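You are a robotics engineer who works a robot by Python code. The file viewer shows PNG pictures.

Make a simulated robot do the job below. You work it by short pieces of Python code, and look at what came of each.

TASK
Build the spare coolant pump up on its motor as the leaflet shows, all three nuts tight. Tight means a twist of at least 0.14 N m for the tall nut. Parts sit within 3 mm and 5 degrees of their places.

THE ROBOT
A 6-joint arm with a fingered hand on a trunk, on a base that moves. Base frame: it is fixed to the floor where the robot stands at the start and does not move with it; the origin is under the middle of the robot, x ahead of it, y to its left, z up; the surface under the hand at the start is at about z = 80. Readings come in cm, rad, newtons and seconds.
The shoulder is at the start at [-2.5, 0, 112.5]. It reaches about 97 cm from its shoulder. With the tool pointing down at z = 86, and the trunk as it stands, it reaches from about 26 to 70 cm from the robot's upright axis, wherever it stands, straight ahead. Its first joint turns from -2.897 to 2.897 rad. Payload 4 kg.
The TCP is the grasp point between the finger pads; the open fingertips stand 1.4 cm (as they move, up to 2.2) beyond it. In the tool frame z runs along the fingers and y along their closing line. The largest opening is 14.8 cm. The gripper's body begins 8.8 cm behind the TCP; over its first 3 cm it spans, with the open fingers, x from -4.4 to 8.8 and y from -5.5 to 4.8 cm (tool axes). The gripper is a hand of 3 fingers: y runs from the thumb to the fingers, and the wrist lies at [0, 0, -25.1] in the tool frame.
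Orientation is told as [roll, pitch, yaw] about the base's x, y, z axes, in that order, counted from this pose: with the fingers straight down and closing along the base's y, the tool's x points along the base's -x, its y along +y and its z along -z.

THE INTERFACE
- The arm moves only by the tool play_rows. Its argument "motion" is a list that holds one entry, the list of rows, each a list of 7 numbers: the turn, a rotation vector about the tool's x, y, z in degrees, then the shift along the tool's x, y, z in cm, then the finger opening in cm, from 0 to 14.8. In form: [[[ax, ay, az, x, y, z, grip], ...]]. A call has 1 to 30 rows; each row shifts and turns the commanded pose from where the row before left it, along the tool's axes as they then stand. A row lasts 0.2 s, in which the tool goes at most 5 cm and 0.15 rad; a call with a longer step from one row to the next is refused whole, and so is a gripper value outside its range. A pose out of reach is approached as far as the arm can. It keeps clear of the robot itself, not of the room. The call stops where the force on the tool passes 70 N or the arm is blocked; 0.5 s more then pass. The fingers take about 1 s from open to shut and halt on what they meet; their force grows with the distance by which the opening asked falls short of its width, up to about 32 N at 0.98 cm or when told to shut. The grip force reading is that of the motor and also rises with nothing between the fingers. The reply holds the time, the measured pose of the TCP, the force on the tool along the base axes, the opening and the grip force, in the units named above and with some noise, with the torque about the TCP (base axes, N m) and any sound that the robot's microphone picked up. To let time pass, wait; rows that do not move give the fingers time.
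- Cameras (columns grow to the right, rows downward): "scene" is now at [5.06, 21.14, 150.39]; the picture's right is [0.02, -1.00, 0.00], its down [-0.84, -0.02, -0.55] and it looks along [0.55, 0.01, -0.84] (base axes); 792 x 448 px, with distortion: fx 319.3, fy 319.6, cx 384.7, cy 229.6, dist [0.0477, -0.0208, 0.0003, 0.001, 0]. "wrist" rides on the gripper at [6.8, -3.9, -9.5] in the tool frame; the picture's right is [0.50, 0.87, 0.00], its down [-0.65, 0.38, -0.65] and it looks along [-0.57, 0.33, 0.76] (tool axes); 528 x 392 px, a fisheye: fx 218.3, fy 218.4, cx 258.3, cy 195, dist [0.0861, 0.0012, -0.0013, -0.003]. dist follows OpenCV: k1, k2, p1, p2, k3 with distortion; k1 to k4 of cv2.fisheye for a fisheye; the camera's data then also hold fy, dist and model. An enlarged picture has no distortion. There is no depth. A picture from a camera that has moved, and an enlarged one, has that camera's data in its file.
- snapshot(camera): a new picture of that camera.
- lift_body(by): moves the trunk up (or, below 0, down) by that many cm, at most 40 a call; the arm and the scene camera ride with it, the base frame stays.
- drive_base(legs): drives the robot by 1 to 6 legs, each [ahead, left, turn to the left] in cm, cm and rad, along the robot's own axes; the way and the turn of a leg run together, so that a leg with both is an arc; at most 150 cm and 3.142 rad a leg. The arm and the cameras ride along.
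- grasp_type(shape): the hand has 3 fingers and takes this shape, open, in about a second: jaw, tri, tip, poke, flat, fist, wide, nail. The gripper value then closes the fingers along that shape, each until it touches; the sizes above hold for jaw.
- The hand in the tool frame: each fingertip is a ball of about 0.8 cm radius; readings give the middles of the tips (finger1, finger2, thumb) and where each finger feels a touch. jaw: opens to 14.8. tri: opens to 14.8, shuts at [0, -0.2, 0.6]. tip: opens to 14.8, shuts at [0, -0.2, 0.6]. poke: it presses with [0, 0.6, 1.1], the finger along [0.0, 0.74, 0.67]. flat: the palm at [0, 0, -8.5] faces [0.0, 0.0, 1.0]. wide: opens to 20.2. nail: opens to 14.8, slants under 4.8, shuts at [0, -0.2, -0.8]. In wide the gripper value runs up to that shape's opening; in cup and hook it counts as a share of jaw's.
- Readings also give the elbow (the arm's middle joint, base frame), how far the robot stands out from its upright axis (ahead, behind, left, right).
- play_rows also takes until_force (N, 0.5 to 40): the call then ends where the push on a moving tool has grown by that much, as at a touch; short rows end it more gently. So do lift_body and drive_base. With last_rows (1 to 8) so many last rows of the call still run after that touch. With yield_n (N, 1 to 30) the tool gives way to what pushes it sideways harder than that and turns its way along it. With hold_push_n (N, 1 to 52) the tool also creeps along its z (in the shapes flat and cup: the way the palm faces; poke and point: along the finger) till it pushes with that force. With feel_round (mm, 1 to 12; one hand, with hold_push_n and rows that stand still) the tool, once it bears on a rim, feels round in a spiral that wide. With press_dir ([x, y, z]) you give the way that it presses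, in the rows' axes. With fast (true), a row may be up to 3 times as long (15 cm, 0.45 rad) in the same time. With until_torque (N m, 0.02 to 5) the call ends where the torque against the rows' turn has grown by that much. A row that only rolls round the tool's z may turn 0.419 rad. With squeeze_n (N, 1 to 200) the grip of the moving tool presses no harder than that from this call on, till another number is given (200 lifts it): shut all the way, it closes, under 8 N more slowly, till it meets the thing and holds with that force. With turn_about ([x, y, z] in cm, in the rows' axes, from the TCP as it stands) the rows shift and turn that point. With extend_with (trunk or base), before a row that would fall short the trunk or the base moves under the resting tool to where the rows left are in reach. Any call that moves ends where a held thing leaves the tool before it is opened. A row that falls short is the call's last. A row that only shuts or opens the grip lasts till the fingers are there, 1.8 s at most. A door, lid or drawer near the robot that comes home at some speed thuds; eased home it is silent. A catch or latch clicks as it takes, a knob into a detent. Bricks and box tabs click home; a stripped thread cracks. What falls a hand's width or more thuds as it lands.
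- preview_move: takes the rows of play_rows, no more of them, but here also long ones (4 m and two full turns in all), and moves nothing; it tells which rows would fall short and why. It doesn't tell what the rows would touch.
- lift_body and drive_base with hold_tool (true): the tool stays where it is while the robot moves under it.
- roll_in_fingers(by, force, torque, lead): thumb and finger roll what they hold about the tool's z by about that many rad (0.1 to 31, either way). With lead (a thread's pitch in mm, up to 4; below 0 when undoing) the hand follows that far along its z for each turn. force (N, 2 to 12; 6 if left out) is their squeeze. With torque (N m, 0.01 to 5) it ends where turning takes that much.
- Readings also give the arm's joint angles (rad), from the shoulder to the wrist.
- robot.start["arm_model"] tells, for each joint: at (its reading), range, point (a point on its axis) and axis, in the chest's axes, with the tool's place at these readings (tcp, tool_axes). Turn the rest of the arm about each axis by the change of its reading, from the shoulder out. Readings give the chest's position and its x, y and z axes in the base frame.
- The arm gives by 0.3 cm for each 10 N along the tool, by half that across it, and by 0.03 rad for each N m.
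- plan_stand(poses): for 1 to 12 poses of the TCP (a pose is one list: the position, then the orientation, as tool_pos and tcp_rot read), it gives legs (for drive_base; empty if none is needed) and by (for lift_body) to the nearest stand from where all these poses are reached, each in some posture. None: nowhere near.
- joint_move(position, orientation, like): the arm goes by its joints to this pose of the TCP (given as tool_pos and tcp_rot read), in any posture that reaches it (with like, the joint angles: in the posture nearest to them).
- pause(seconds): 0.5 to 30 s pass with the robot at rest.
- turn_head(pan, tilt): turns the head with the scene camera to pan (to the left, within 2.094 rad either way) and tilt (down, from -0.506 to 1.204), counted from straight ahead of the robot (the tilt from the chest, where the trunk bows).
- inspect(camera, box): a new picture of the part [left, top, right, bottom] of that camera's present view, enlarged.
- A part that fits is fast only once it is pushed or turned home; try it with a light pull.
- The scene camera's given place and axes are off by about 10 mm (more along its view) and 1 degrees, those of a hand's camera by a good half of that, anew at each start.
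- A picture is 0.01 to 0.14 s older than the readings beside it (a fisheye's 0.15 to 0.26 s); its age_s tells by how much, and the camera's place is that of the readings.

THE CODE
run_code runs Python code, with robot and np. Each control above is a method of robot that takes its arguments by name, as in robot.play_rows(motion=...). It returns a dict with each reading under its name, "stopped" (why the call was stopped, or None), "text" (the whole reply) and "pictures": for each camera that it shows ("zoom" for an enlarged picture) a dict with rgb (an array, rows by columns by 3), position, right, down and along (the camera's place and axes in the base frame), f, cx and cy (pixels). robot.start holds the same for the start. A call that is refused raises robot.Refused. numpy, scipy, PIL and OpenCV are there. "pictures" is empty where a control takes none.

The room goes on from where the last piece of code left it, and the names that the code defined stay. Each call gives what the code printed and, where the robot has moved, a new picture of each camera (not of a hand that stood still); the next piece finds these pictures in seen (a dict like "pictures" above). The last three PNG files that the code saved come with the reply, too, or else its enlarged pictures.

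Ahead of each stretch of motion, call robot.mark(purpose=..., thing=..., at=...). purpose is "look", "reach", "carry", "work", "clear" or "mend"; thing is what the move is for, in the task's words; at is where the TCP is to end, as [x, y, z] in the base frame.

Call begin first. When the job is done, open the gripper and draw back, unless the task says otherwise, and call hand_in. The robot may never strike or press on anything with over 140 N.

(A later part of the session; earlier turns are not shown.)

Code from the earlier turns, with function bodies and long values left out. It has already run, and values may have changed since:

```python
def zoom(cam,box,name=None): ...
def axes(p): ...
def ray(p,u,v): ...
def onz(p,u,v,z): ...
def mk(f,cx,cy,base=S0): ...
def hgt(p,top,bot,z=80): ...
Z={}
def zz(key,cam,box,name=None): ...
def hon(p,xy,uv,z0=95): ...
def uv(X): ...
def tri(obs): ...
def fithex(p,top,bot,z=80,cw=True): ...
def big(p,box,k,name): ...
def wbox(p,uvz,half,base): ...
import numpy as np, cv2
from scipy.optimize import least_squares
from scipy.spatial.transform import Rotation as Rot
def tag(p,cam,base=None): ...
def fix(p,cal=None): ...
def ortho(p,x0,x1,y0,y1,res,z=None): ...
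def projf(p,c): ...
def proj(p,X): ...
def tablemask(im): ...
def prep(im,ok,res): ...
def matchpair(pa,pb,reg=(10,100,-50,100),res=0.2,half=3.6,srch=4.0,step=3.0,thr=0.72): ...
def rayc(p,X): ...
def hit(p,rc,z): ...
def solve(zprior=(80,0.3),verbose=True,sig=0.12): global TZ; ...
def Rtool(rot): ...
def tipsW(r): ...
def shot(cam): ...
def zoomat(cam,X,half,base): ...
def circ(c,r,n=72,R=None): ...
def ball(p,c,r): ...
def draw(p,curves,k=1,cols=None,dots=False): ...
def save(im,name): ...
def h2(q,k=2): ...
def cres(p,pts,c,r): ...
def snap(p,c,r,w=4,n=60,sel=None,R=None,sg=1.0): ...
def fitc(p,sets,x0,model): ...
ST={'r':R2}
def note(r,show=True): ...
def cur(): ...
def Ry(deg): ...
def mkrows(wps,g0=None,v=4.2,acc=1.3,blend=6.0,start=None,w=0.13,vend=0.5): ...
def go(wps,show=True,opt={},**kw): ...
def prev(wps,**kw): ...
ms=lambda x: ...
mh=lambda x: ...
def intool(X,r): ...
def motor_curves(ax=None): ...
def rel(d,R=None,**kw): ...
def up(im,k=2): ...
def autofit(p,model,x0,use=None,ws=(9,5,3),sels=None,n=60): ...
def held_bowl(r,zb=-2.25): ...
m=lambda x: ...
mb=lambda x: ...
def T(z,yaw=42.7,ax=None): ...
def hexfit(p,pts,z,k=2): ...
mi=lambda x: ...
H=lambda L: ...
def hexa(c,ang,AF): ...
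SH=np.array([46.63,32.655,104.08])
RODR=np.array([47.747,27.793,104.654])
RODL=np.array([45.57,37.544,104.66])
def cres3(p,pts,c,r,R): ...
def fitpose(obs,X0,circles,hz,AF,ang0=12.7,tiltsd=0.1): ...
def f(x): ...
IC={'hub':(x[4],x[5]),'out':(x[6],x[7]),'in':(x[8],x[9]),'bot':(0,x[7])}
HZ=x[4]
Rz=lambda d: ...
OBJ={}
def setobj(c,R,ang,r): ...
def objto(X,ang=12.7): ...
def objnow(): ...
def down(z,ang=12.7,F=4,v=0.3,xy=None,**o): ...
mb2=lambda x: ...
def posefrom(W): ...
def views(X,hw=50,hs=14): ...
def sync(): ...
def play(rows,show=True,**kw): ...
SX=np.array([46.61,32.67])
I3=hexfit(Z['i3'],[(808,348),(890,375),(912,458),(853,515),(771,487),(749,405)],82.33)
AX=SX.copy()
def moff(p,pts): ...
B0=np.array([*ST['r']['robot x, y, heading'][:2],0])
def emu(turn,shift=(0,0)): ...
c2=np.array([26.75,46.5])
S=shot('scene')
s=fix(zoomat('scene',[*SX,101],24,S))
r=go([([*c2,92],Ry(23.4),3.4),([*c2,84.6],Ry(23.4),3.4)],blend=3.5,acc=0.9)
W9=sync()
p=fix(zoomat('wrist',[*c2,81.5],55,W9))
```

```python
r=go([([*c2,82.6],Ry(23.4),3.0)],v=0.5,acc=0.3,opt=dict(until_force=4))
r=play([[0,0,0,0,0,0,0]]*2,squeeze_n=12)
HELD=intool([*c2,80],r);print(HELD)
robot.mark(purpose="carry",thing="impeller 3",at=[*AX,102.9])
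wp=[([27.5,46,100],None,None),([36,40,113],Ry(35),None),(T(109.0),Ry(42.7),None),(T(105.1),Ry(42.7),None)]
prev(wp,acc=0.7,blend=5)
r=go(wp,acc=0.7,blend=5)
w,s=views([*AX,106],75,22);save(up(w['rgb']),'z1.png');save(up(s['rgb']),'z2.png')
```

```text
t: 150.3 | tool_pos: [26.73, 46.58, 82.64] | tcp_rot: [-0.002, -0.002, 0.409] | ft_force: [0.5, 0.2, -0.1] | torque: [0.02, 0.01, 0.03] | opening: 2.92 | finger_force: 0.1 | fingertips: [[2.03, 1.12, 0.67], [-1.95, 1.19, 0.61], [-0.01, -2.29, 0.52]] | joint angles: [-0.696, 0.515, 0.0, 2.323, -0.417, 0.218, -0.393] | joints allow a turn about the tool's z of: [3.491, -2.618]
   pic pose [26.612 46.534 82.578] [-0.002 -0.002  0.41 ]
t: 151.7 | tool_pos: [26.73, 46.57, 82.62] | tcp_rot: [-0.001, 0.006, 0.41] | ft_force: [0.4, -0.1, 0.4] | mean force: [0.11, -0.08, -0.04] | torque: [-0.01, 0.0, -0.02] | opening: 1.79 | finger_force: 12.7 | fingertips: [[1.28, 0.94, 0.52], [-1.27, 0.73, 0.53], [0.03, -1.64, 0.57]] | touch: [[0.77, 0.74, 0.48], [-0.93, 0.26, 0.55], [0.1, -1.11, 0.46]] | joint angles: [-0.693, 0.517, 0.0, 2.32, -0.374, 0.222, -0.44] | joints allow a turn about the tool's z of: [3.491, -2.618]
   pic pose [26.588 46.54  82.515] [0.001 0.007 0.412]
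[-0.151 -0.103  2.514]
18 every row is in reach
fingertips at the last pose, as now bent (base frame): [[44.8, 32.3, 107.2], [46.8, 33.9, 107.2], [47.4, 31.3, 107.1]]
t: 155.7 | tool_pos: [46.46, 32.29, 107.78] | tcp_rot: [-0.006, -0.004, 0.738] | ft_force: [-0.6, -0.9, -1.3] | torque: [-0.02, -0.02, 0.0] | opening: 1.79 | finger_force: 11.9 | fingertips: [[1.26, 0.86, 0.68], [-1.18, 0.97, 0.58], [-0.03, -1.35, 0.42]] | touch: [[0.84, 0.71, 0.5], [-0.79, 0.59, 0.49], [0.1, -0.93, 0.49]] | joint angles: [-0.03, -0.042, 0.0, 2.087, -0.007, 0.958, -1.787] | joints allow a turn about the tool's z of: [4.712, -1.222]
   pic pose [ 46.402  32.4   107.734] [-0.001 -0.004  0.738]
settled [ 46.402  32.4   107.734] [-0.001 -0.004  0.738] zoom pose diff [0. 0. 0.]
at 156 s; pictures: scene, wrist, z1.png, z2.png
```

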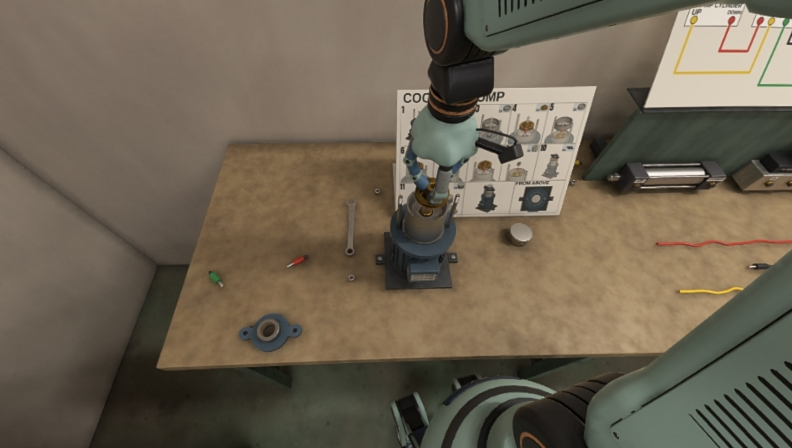

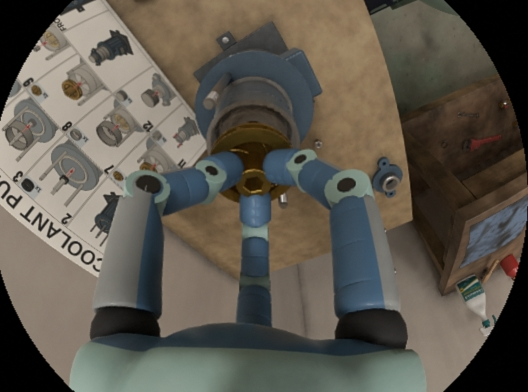

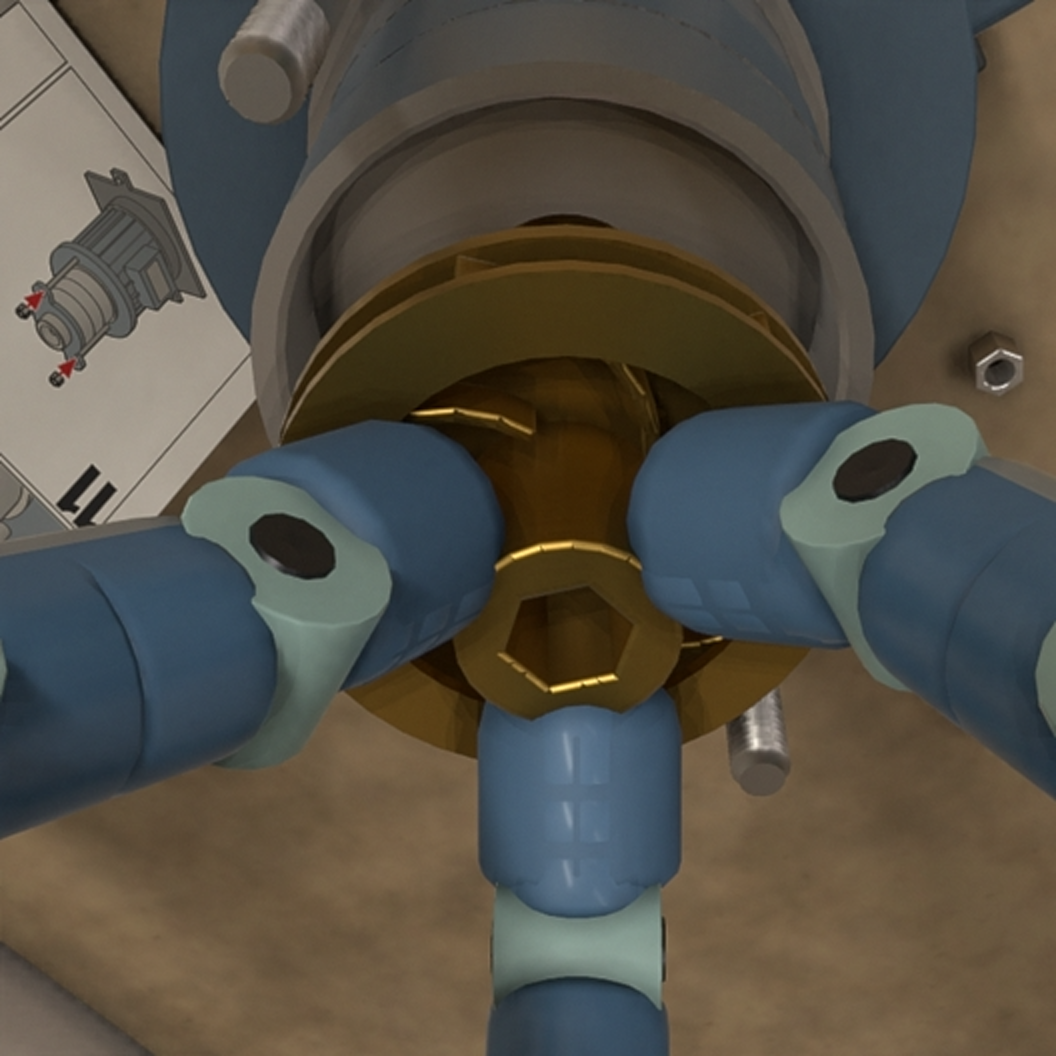

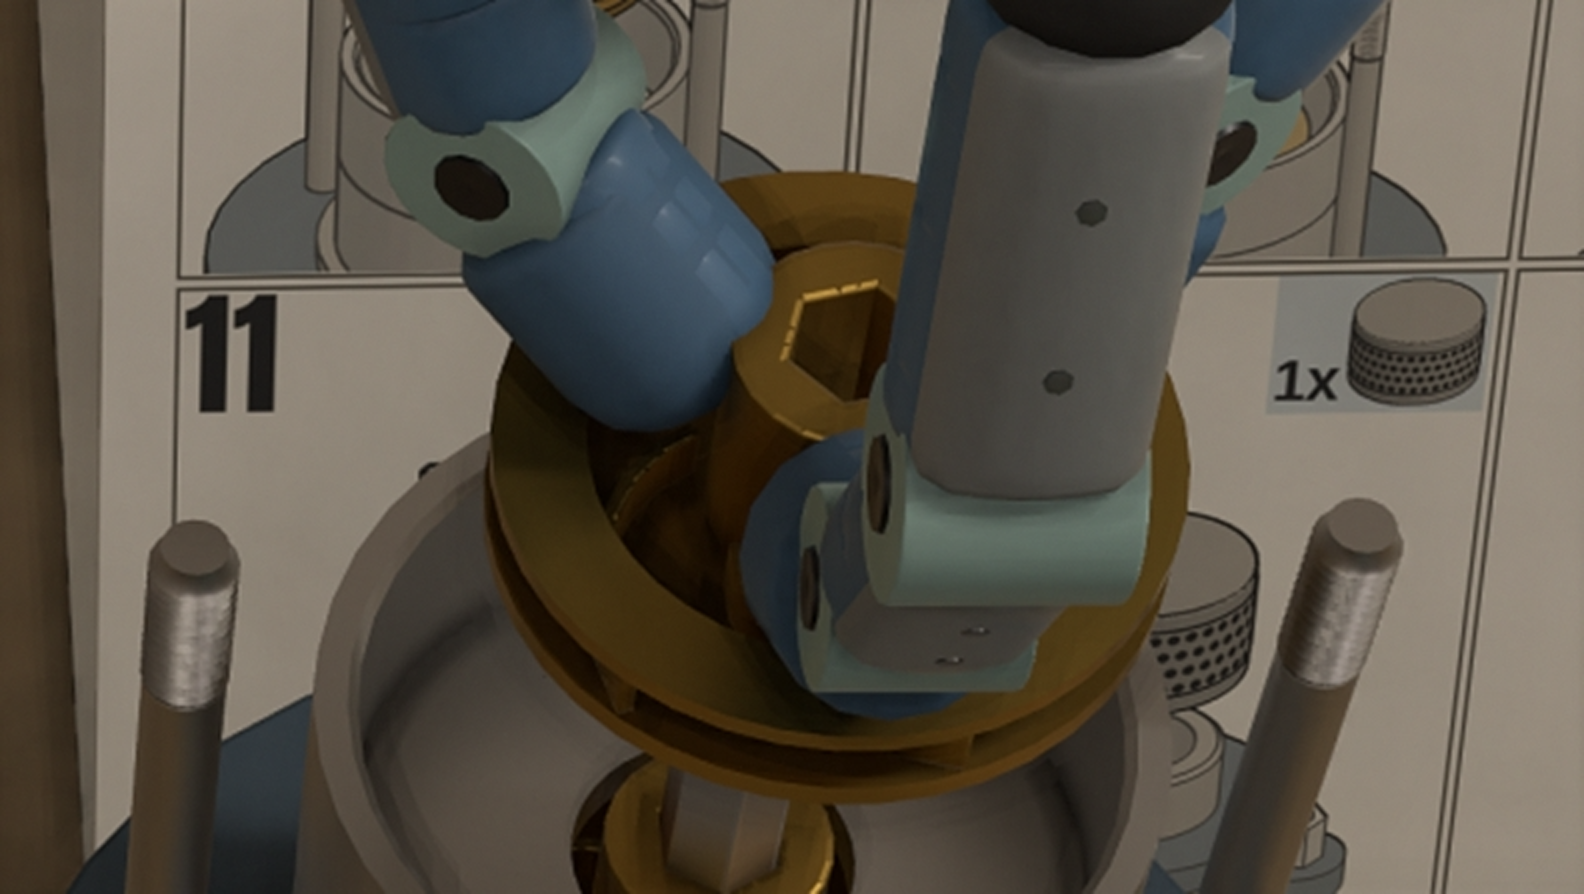

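```python
ow={'hex':[(588,584),(636,627),(617,681),(548,694),(498,656),(519,601)],'hub':[(453,640),(570,540),(684,635)],'out':[(565,262),(440,285),(700,290),(420,740),(740,722),(350,700),(800,657)],'in':[(565,357),(450,384),(690,392)],'bot':[(570,224)]}
os_={'hex':[(800,294),(882,281),(780,358),(845,404)],'out':[(830,171),(1189,470),(491,450),(700,712),(850,736)],'bot':[(700,768),(850,804),(1050,725),(520,620)]}
c,R,ang,ims=fitpose([(w,ow),(s,os_)],[46.6,32.7,105.3],IC,HZ,1.1,ang0=-5)
cw,Rw,angw,_=fitpose([(w,ow)],[46.6,32.7,105.3],IC,HZ,1.1,ang0=-5);cs,Rs_,_,_=fitpose([(s,os_)],[46.6,32.7,105.3],IC,HZ,1.1,ang0=-5)
dm=moff(w,[(RODR,(256,87)),(RODL,(762,775))]);ds=moff(s,[(RODR,(1361,526)),(RODL,(194,548))])
print(tri([(w,h2((256,87))),(s,h2((1361,526)))])[0]-RODR,tri([(w,h2((762,775))),(s,h2((194,548)))])[0]-RODL)
save(ims[0],'z1.png');save(ims[1],'z2.png')
```

```text
base [ 46.252  32.362 105.718] top [ 46.173  32.389 107.989] tilt deg [-0.68  -1.992] hex -4.9 AF 1.093 res 1.3
base [ 46.296  32.445 105.61 ] top [ 46.207  32.467 107.881] tilt deg [-0.549 -2.256] hex -5.3 AF 1.108 res 0.47
base [ 46.858  32.278 104.963] top [ 46.755  32.297 107.234] tilt deg [-0.461 -2.602] hex -6.5 AF 1.145 res 0.73
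motor offset [-0.109  0.196  0.017] res [ 1.2 -0.9 -1.8  1.3]
motor offset [ 0.052 -0.042 -0.02 ] res [ 0.   1.4 -0.  -1.4]
[-0.248  0.065  0.435] [-0.199 -0.07   0.264]
at 156 s; pictures: z1.png, z2.png
```

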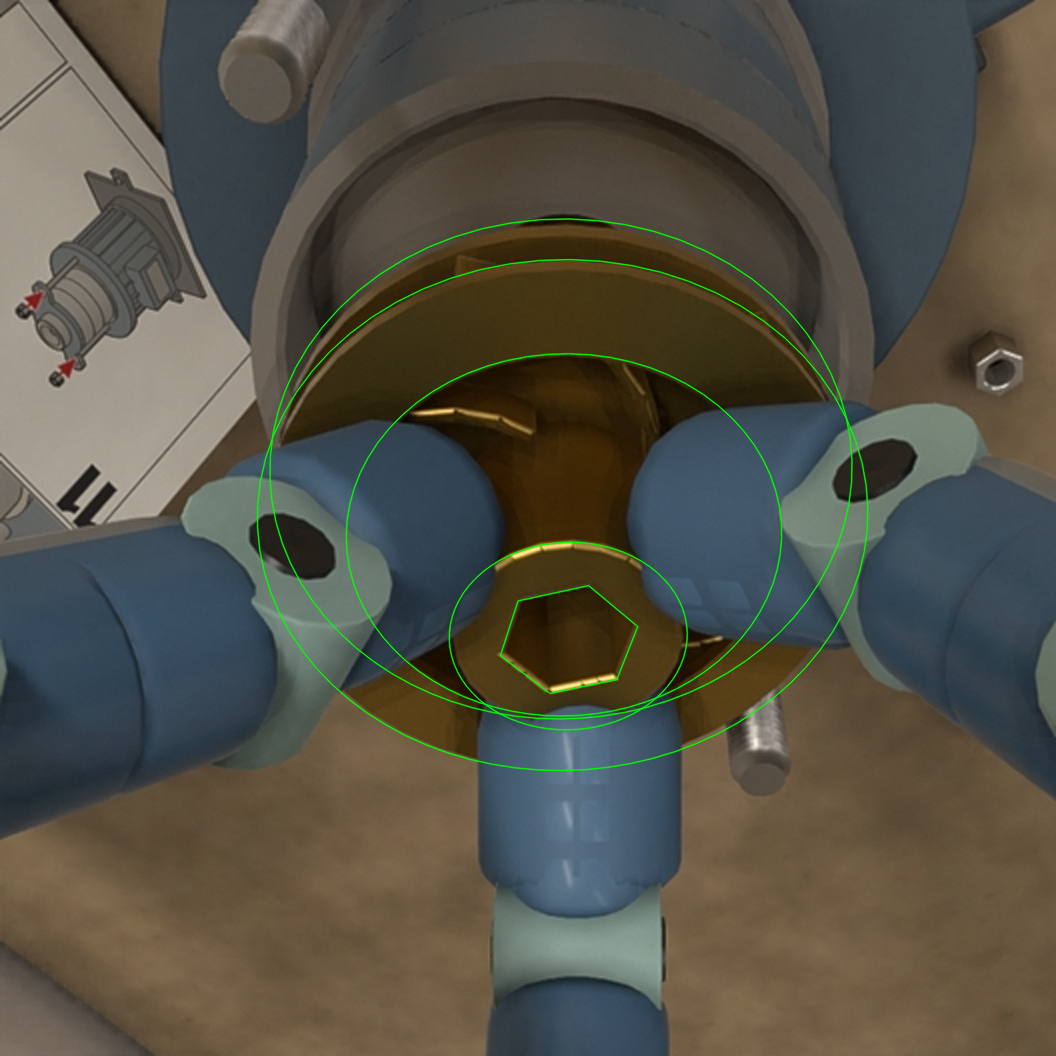

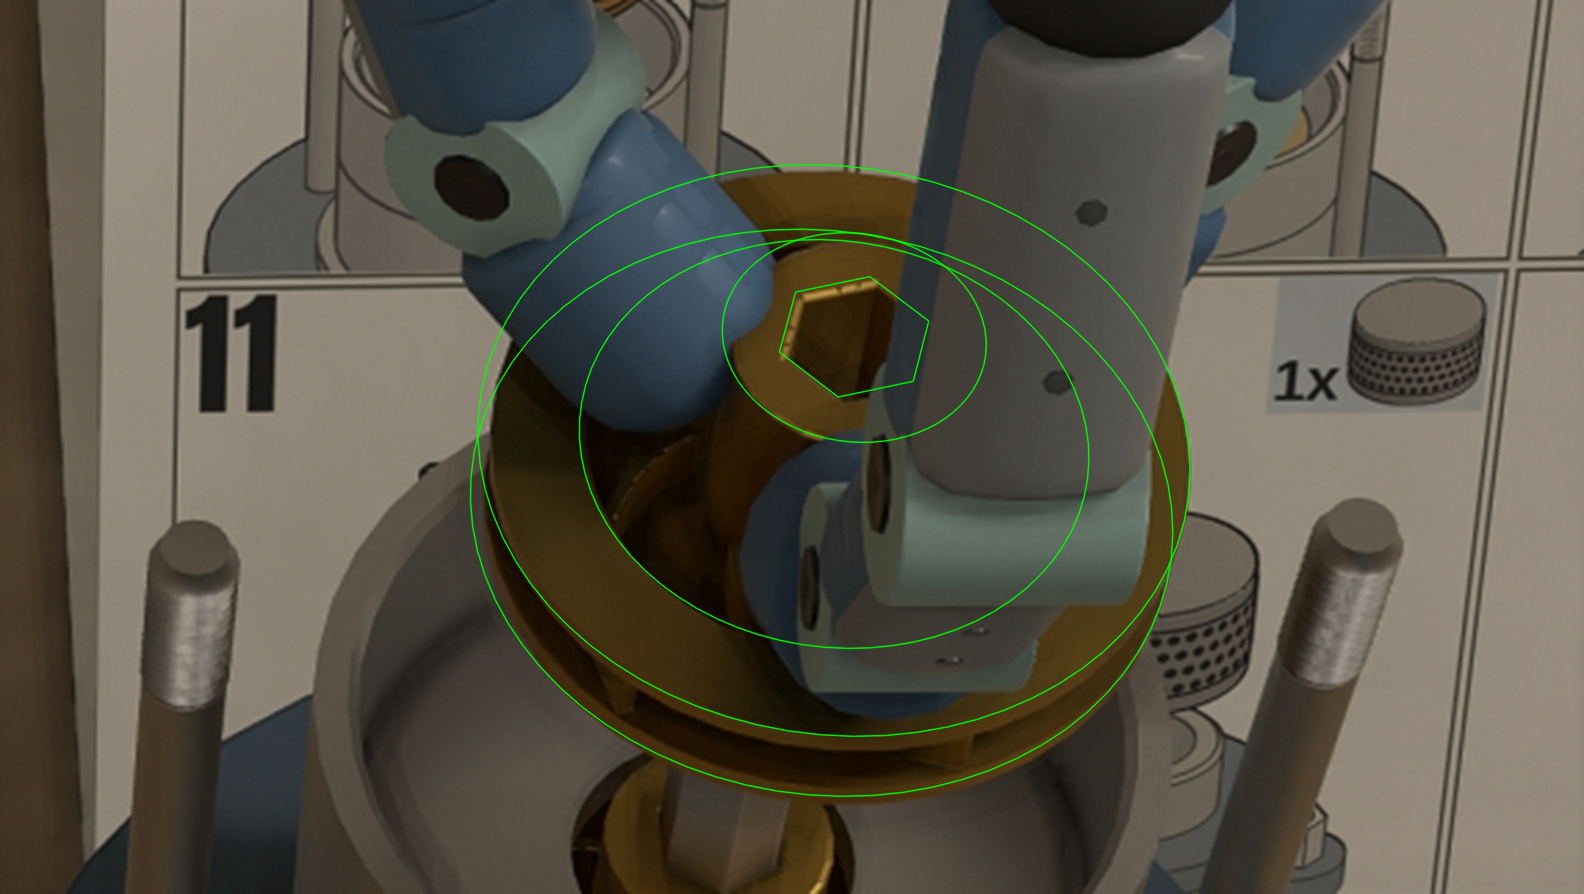

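```python
def shifted(p,d): q=dict(p);q['position']=np.array(p['position'])-d;return q
wa,sa=shifted(w,dm),shifted(s,ds)
c,R,ang,ims=fitpose([(wa,ow),(sa,os_)],[46.6,32.7,105.3],IC,HZ,1.1,ang0=-5)
DM=dm.copy()
def cur(): r=ST['r'];return np.array(r['tool_pos'],float)-DM,Rtool(r['tcp_rot'])
def setobj(c,R,ang,r=None):
    p_,Rt=cur();OBJ['c']=Rt.T@(c-p_);OBJ['R']=Rt.T@R@Rz(ang)
setobj(c,R,ang);print(OBJ['c'])
SX=SH[:2].copy()
r=go([(*objto([*SX,104.6]),None)],v=0.5,acc=0.2,w=0.09,opt=dict(until_force=3)) if 0 else None
rows=mkrows([(*objto([*SX,104.6]),None)],v=1.0,acc=0.45,w=0.08);print(len(rows))
r=play(rows,until_force=3);objnow()
w,s=views([*AX,106],80,22);save(up(w['rgb']),'z1.png');save(up(s['rgb']),'z2.png')
```

```text
base [ 46.452  32.327 105.445] top [ 46.339  32.352 107.715] tilt deg [-0.646 -2.84 ] hex -5.3 AF 1.126 res 1.14
[-0.029  0.134  2.271]
7
t: 157.6 | tool_pos: [46.74, 32.77, 106.86] | tcp_rot: [0.038, 0.023, 1.052] | ft_force: [0.0, -0.2, -0.7] | torque: [0.01, -0.01, -0.01] | opening: 1.75 | finger_force: 12.2 | fingertips: [[1.13, 0.94, 0.44], [-1.31, 0.88, 0.59], [-0.03, -1.35, 0.42]] | touch: [[0.71, 0.76, 0.51], [-0.88, 0.58, 0.61], [0.06, -0.74, 0.55]] | joint angles: [-0.023, 0.009, 0.0, 2.054, 0.021, 0.988, -2.124] | joints allow a turn about the tool's z of: [5.061, -0.873]
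   pic pose [ 46.702  32.725 106.891] [0.039 0.025 1.051]
object at [ 46.606  32.614 104.609] rpy [-0.083 -0.052 12.57 ]
settled [ 46.702  32.725 106.891] [0.039 0.025 1.051] zoom pose diff [0. 0. 0.]
at 158 s; pictures: scene, wrist, z1.png, z2.png
```

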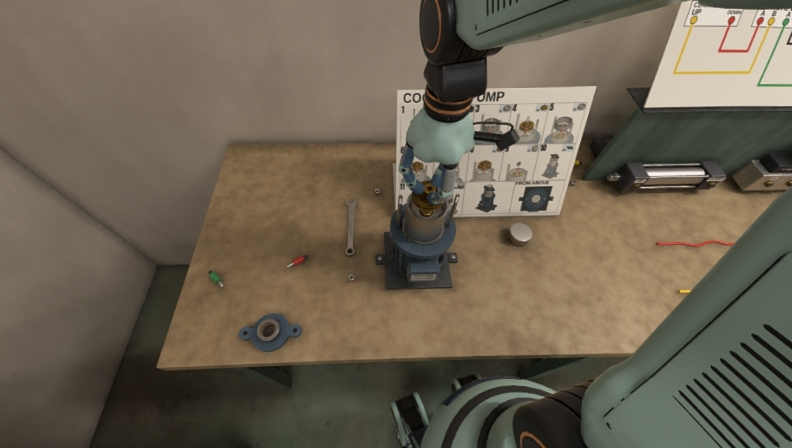

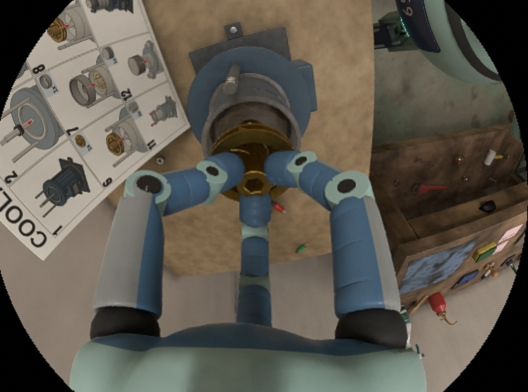

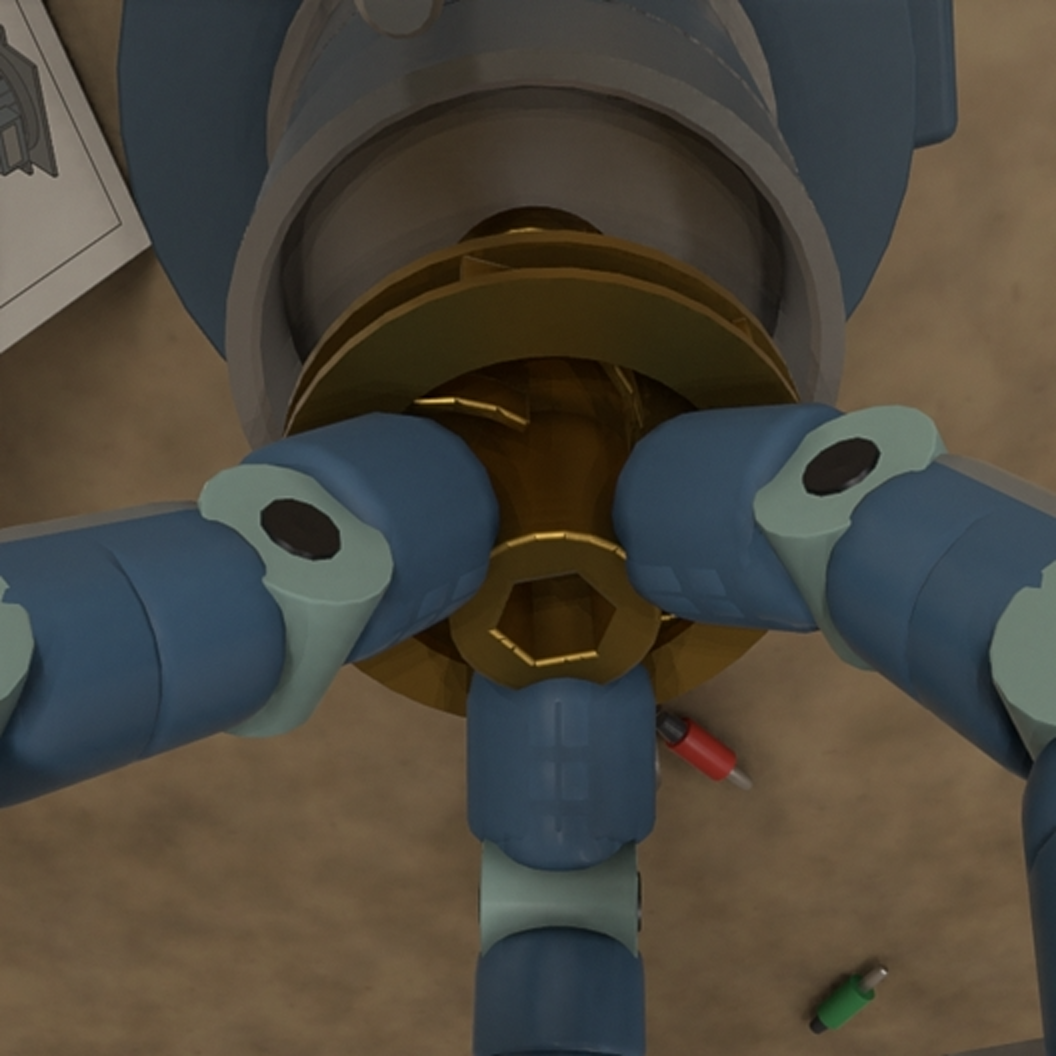

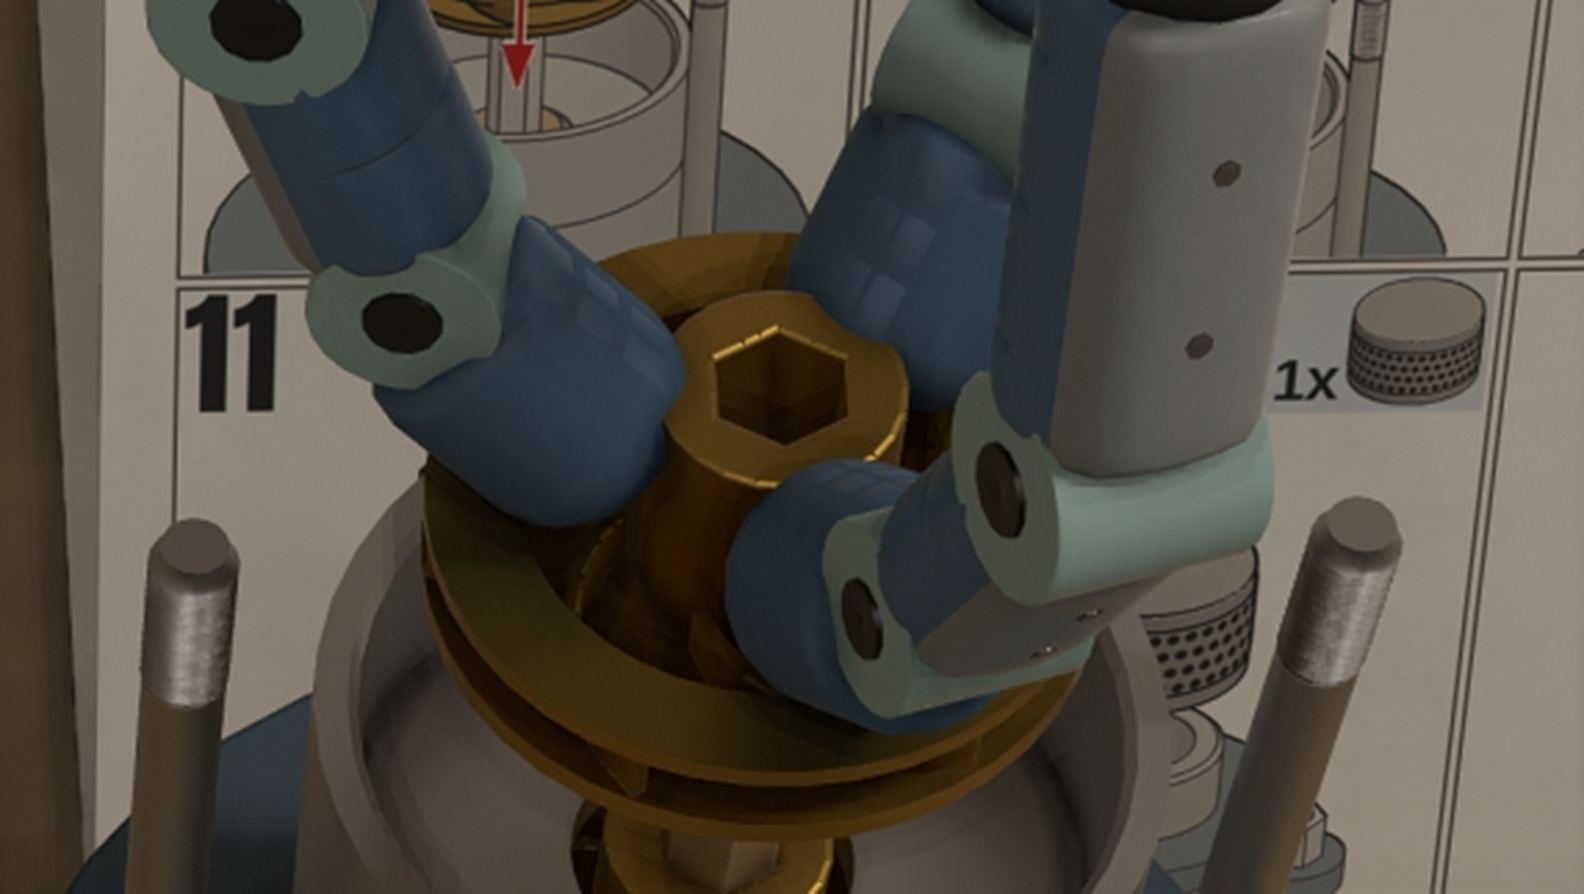

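```python
ow={'hex':[(578,571),(619,609),(600,657),(534,668),(488,632),(511,583)],'hub':[(449,615),(560,532),(661,612)],'out':[(555,271),(440,291),(680,300),(420,703),(720,678),(355,664)],'in':[(555,357),(450,381),(670,390)],'bot':[(555,230)]}
os_={'hex':[(778,324),(851,358),(851,415),(785,448),(716,415),(712,356)],'out':[(750,233),(425,490),(620,742),(780,772),(950,738)],'bot':[(620,806),(770,838),(950,800),(470,690)]}
def f(d): return np.r_[cres(w,H([(225,345),(845,345),(540,50)]),np.r_[SX,102.25]+d,3.8),(d-DM)/0.15]
dm=least_squares(f,DM).x;print('wrist offset',dm)
ds=moff(s,[(RODR,(1361,524)),(RODL,(194,546))])
wa,sa=shifted(w,dm),shifted(s,ds)
c,R,ang,ims=fitpose([(wa,ow),(sa,os_)],[46.6,32.7,104.6],IC,HZ,1.1)
_=fitpose([(wa,ow)],[46.6,32.7,104.6],IC,HZ,1.1);_=fitpose([(sa,os_)],[46.6,32.7,104.6],IC,HZ,1.1)
```

```text
wrist offset [-0.137  0.057  0.037]
motor offset [ 0.054 -0.046 -0.005] res [ 0.   1.4 -0.  -1.4]
base [ 46.566  32.846 104.437] top [ 46.581  32.905 106.709] tilt deg [-1.494  0.391] hex 9.8 AF 1.119 res 1.18
base [ 46.578  32.687 104.682] top [ 46.61   32.796 106.952] tilt deg [-2.763  0.81 ] hex 10.4 AF 1.119 res 0.51
base [ 46.485  32.72  104.527] top [ 46.496  32.896 106.793] tilt deg [-4.429  0.291] hex 8.5 AF 1.115 res 0.52
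at 158 s; pictures: none, as the robot has not moved
```

```python
DM=dm.copy()
setobj(np.array([46.57,32.73,104.58]),Rot.from_rotvec(np.radians([-3.0,0.6,0])).as_matrix(),9.9)
r=go([(*objto([*SX,104.3]),None),(*objto([*SX,102.9]),None)],v=0.3,acc=0.2,w=0.03,blend=.1,opt=dict(until_force=4));objnow()
w,s=views([*AX,105],95,22);save(up(w['rgb']),'z1.png');save(up(s['rgb']),'z2.png')
```

```text
t: 159.9 | tool_pos: [46.81, 32.65, 105.19] | tcp_rot: [0.06, -0.027, 1.105] | ft_force: [0.7, -0.1, -1.2] | torque: [-0.02, -0.01, 0.02] | opening: 1.75 | finger_force: 12.4 | fingertips: [[1.31, 0.99, 0.5], [-1.14, 1.09, 0.54], [-0.03, -1.35, 0.42]] | touch: [[0.81, 0.78, 0.47], [-0.87, 0.67, 0.49], [0.11, -0.79, 0.53]] | joint angles: [0.01, 0.017, 0.0, 2.1, 0.082, 0.906, -2.25] | joints allow a turn about the tool's z of: [5.236, -0.698]
   pic pose [ 46.63   32.613 105.197] [ 0.056 -0.025  1.107]
object at [ 46.511  32.723 102.89 ] rpy [-0.008  0.037 13.102]
settled [ 46.63   32.613 105.197] [ 0.056 -0.025  1.107] zoom pose diff [0. 0. 0.]
at 160 s; pictures: scene, wrist, z1.png, z2.png
```

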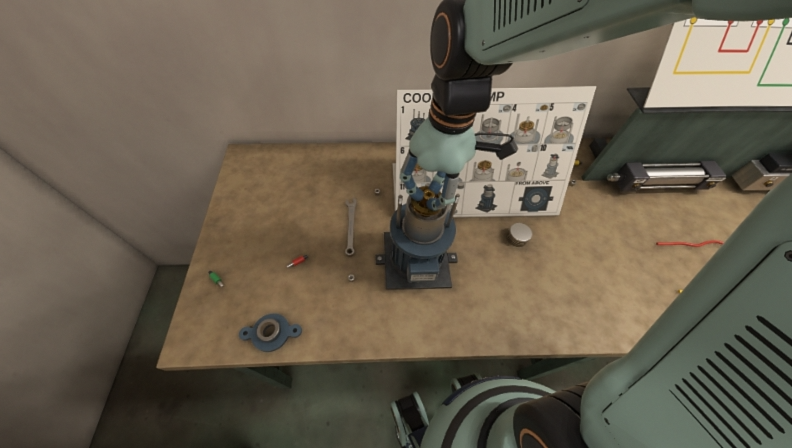

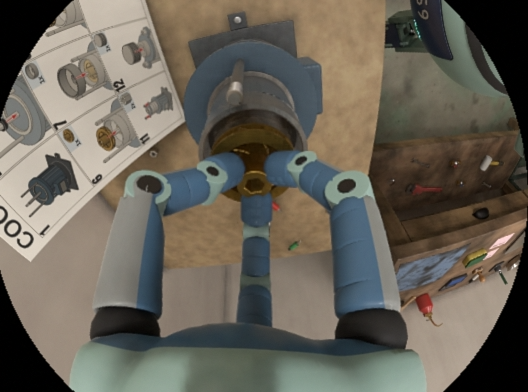

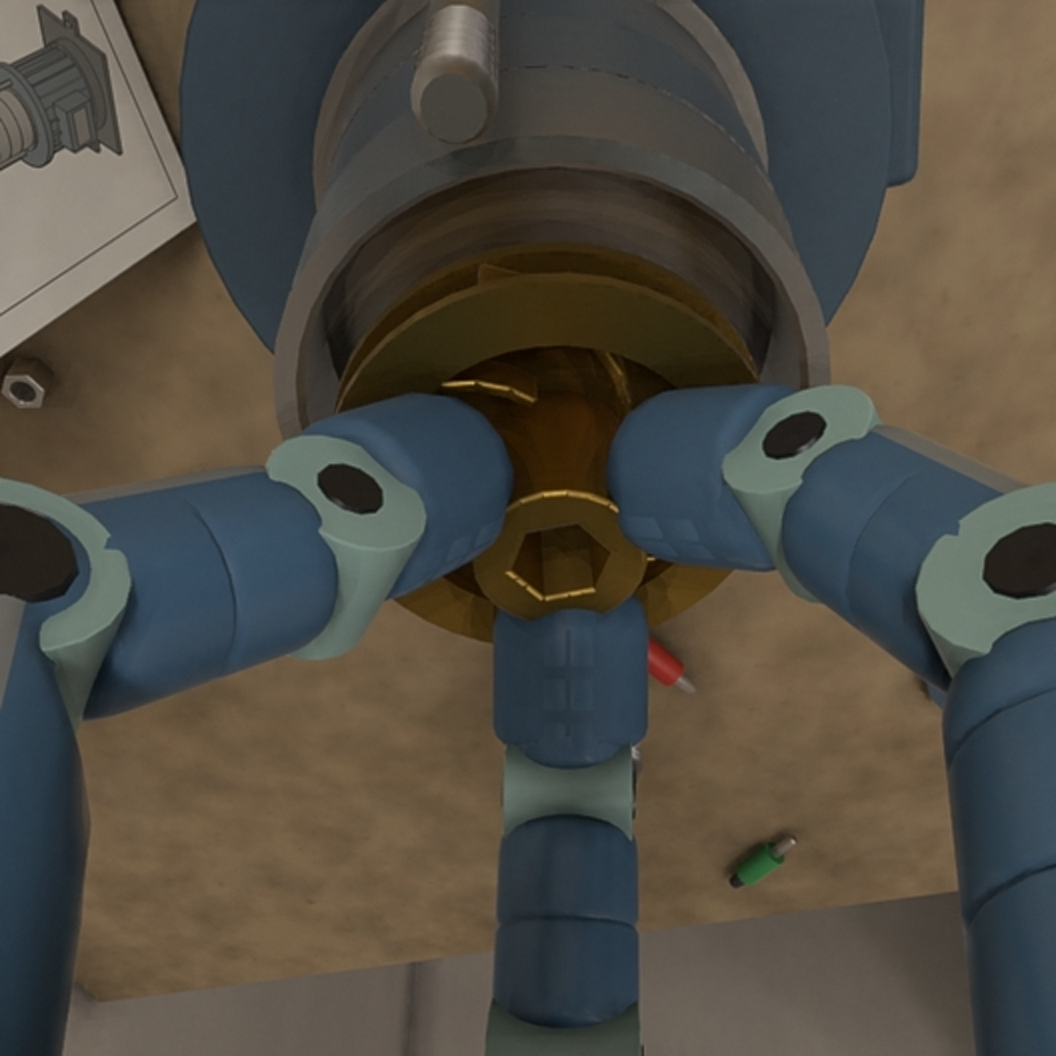

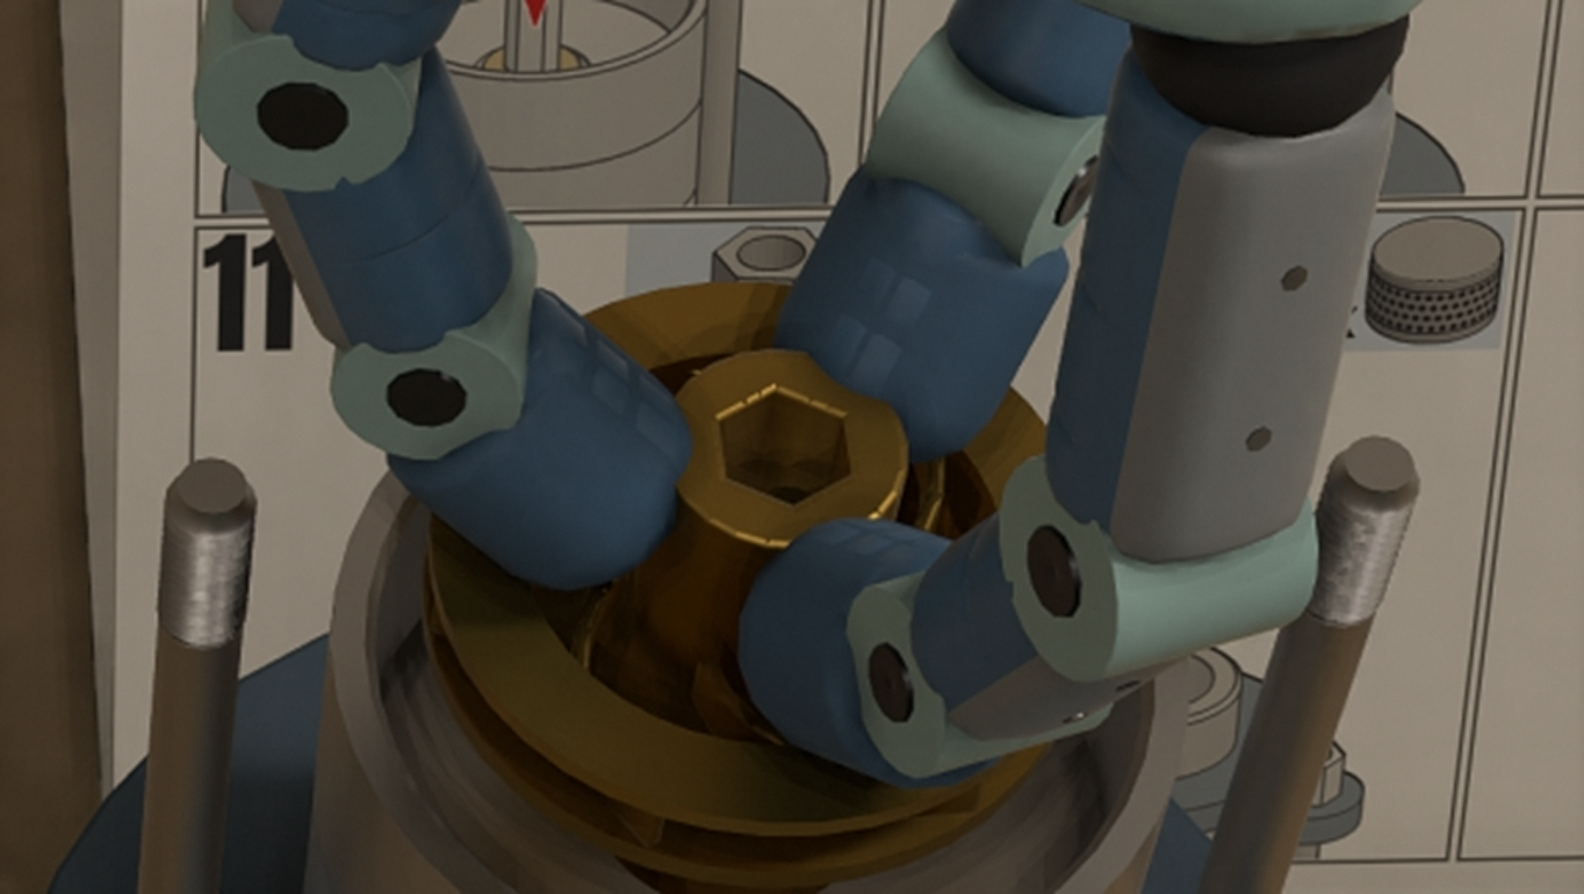

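```python
r=down(101.3,F=5,v=0.25,xy=[46.58,32.69])
if not r['stopped']:
    p0,_=cur();F=np.array(r['ft_force'][:2]);d=0.015*F*(np.linalg.norm(F)>1.5)
    r=go([(p0+[*d,-0.3],None,None),(p0+[*d,-1.4],None,None)],v=0.25,acc=0.25,blend=.1,opt=dict(until_force=6));objnow()
w,s=views([*AX,103],85,22);save(up(w['rgb']),'z1.png');save(up(s['rgb']),'z2.png')
```

```text
t: 161.7 | tool_pos: [46.84, 32.6, 103.52] | tcp_rot: [0.059, -0.025, 1.096] | ft_force: [0.0, -0.8, -0.4] | torque: [-0.04, 0.02, 0.04] | opening: 1.66 | finger_force: 11.5 | fingertips: [[1.18, 0.97, 0.6], [-1.14, 1.09, 0.54], [-0.02, -1.32, 0.39]] | touch: [[0.83, 0.78, 0.56], [-0.84, 0.69, 0.51], [0.15, -0.79, 0.48]] | joint angles: [0.016, 0.04, 0.0, 2.122, 0.086, 0.86, -2.251] | joints allow a turn about the tool's z of: [5.236, -0.698]
   pic pose [ 46.77   32.57  103.597] [ 0.059 -0.025  1.095]
object at [ 46.647  32.685 101.29 ] rpy [ 0.075  0.16  12.469]
t: 163.6 | tool_pos: [46.92, 32.49, 102.7] | tcp_rot: [0.059, -0.025, 1.096] | ft_force: [-1.0, -0.8, 0.4] | torque: [-0.03, 0.0, -0.01] | opening: 1.66 | finger_force: 11.5 | fingertips: [[1.18, 0.97, 0.6], [-1.14, 1.09, 0.54], [-0.02, -1.32, 0.39]] | touch: [[0.83, 0.8, 0.66], [-0.79, 0.66, 0.56], [0.11, -0.81, 0.45]] | joint angles: [0.014, 0.056, 0.0, 2.133, 0.087, 0.834, -2.255] | joints allow a turn about the tool's z of: [5.236, -0.698] | stopped in row 7: the force on the tool changed by as much as was asked; the commanded pose now lies on the row's line, as far along as the tool got
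   pic pose [ 46.811  32.6   102.668] [ 0.059 -0.024  1.097]
object at [ 46.686  32.715 100.362] rpy [ 0.088  0.185 12.571]
settled [ 46.811  32.6   102.668] [ 0.059 -0.024  1.097] zoom pose diff [0. 0. 0.]
at 164 s; pictures: scene, wrist, z1.png, z2.png
```

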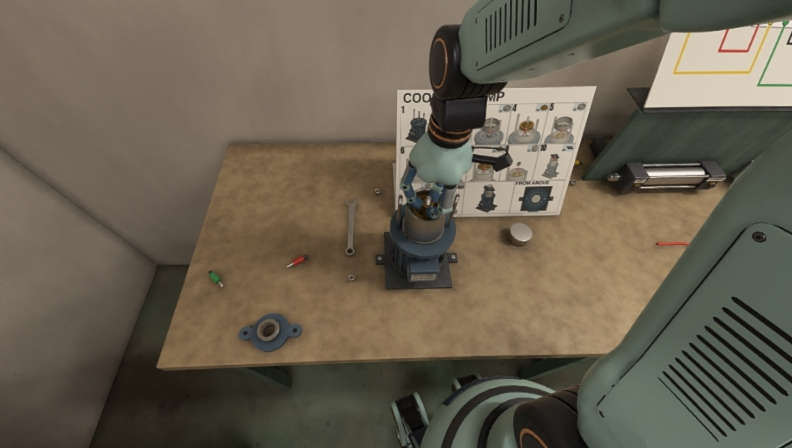

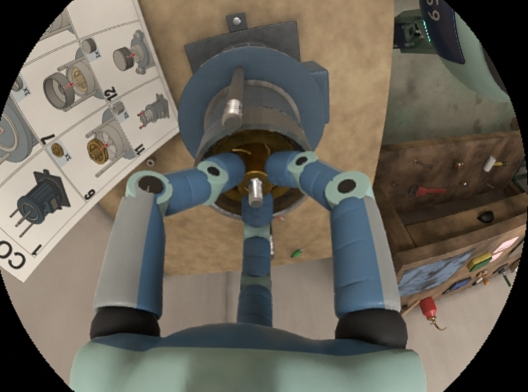

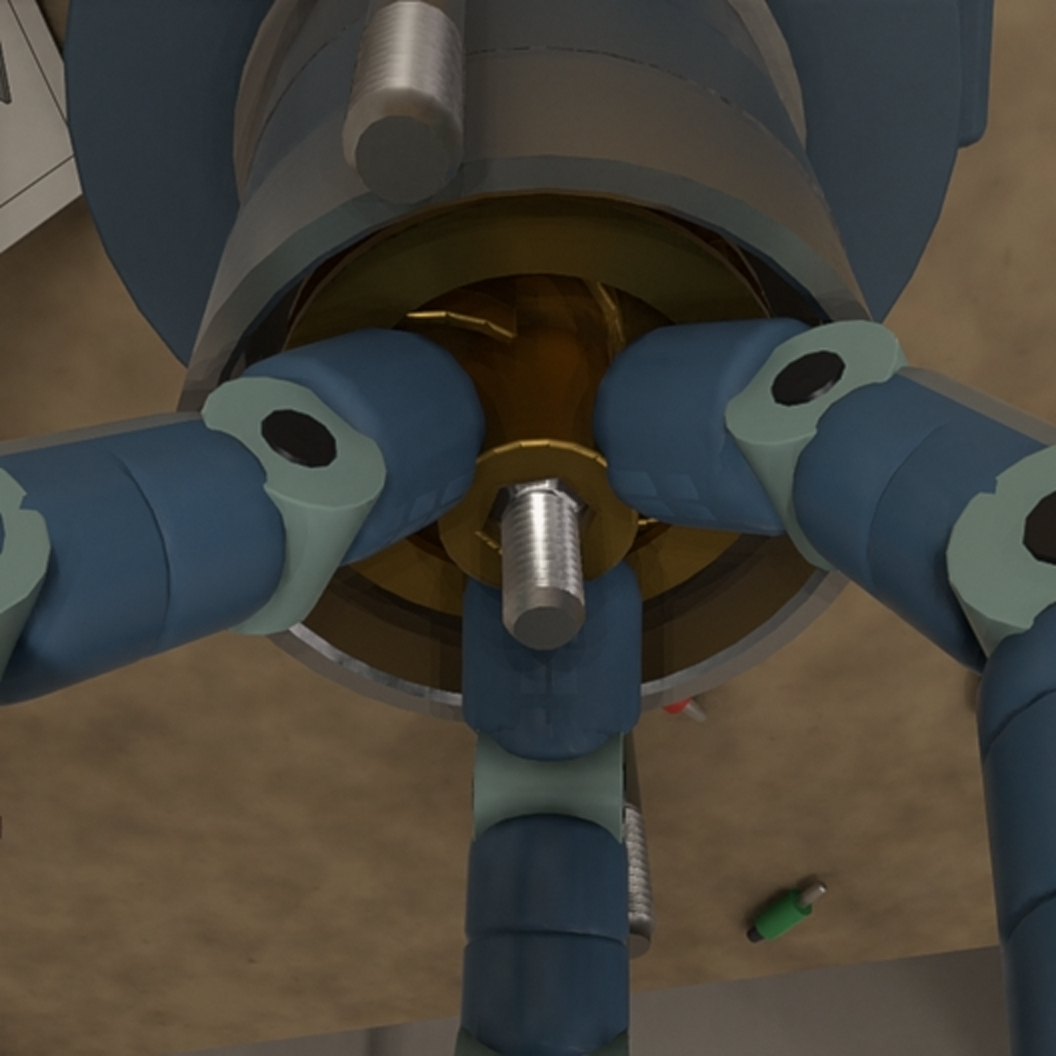

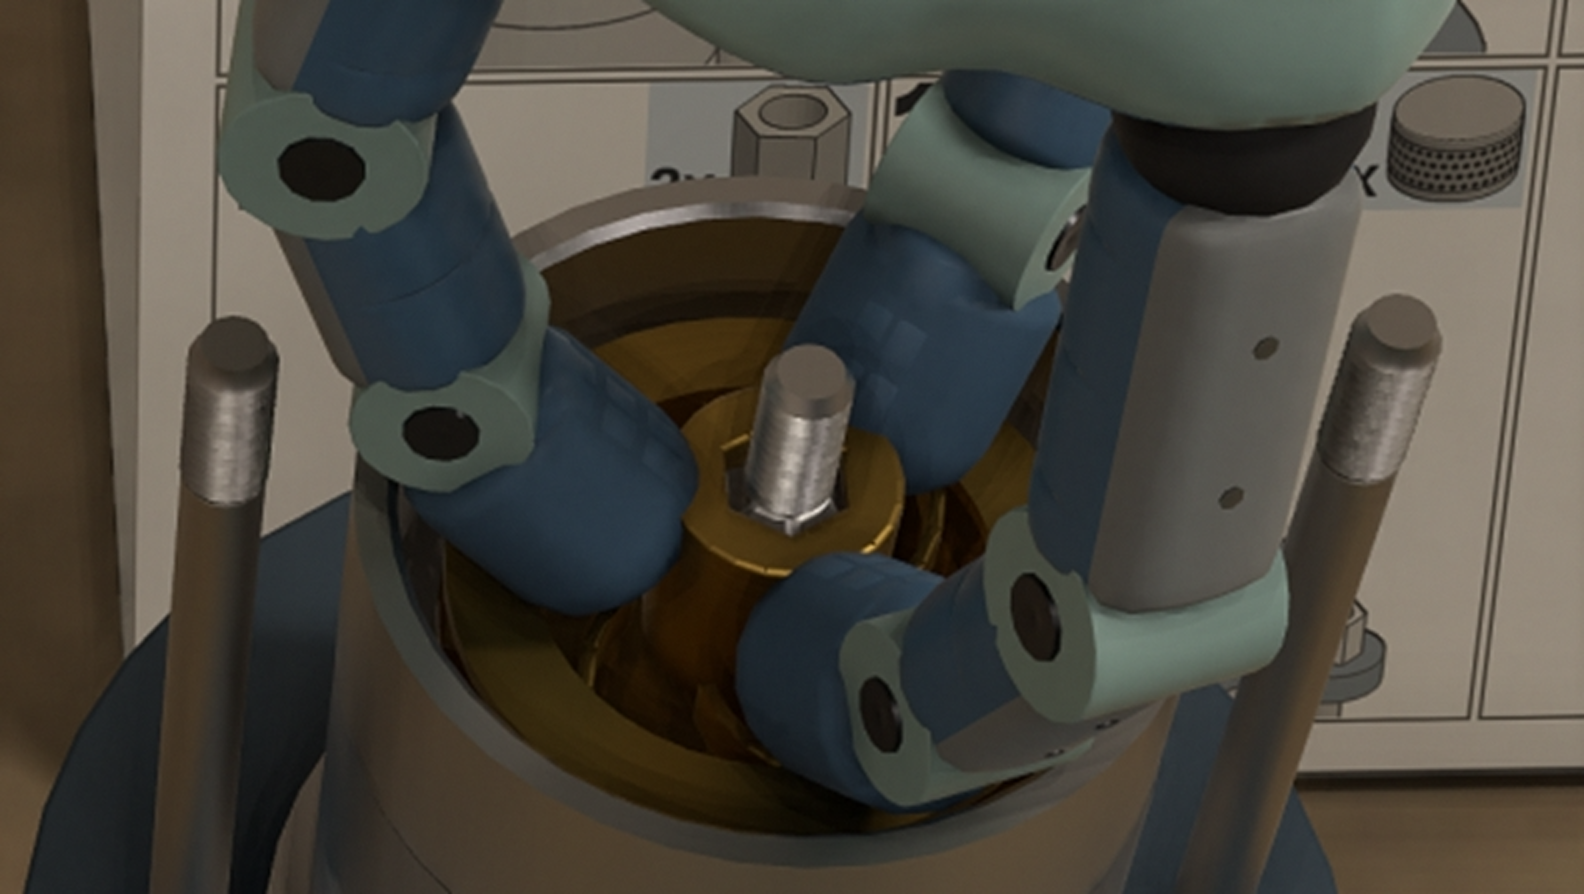

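```python
robot.mark(purpose="clear",thing="impeller 3",at=[46.7,32.6,109])
r=play([[0,0,0,0,0,0,2.3]],show=False)
p0,_=cur();NA=np.array([38.7,46.5])
robot.mark(purpose="reach",thing="tall nut for the shaft",at=[*NA,80.1])
r=go([([p0[0],p0[1],105.5],None,3.0),([p0[0],p0[1],110],Ry(55),4),([39.5,45.5,108],Ry(25),14.8)],blend=2,acc=0.9)
r=note(robot.grasp_type(shape='nail'),False);ST['g']=14.8;sync()
S=shot('scene');s=fix(zoomat('scene',[*SX,102],24,S));save(draw(s,[circ([*SX,102.25],3.81),circ([*SX,102.65],1.06)],k=2),'z2.png')
r=go([([*NA,96],Ry(21.4),5),([*NA,88],Ry(21.4),2.6),([*NA,82.5],Ry(21.4),2.6)],blend=2,acc=0.8)
W=sync();p=fix(zoomat('wrist',[*NA,80.6],36,W));save(draw(p,[hexa([*NA,81.15],21.4,1.3)],k=2),'z1.png')
```

```text
t: 167.1 | tool_pos: [39.4, 45.5, 108.23] | tcp_rot: [-0.005, -0.006, 0.436] | ft_force: [-0.1, 0.2, 0.3] | torque: [0.02, 0.0, 0.0] | opening: 14.45 | finger_force: 0.0 | fingertips: [[7.1, 4.15, 0.59], [-7.09, 4.08, 0.54], [0.0, -8.23, 0.59]] | joint angles: [-0.433, 0.044, 0.0, 1.977, -0.073, 1.002, -1.051] | joints allow a turn about the tool's z of: [4.014, -1.92]
   pic pose [ 39.433  45.439 108.072] [-0.005 -0.003  0.438]
t: 170.8 | tool_pos: [38.36, 46.54, 82.56] | tcp_rot: [0.004, 0.003, 0.372] | ft_force: [0.4, -0.1, 0.1] | torque: [0.0, 0.01, 0.0] | opening: 2.69 | finger_force: 0.1 | fingertips: [[1.65, 0.91, -0.81], [-1.65, 0.9, -0.9], [0.04, -2.06, -0.91]] | joint angles: [-0.428, 0.562, 0.0, 2.131, -0.157, 0.332, -0.88] | joints allow a turn about the tool's z of: [3.84, -2.094]
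   pic pose [38.38  46.624 82.567] [0.003 0.002 0.37 ]
at 171 s; pictures: scene, wrist, z2.png, z1.png
```

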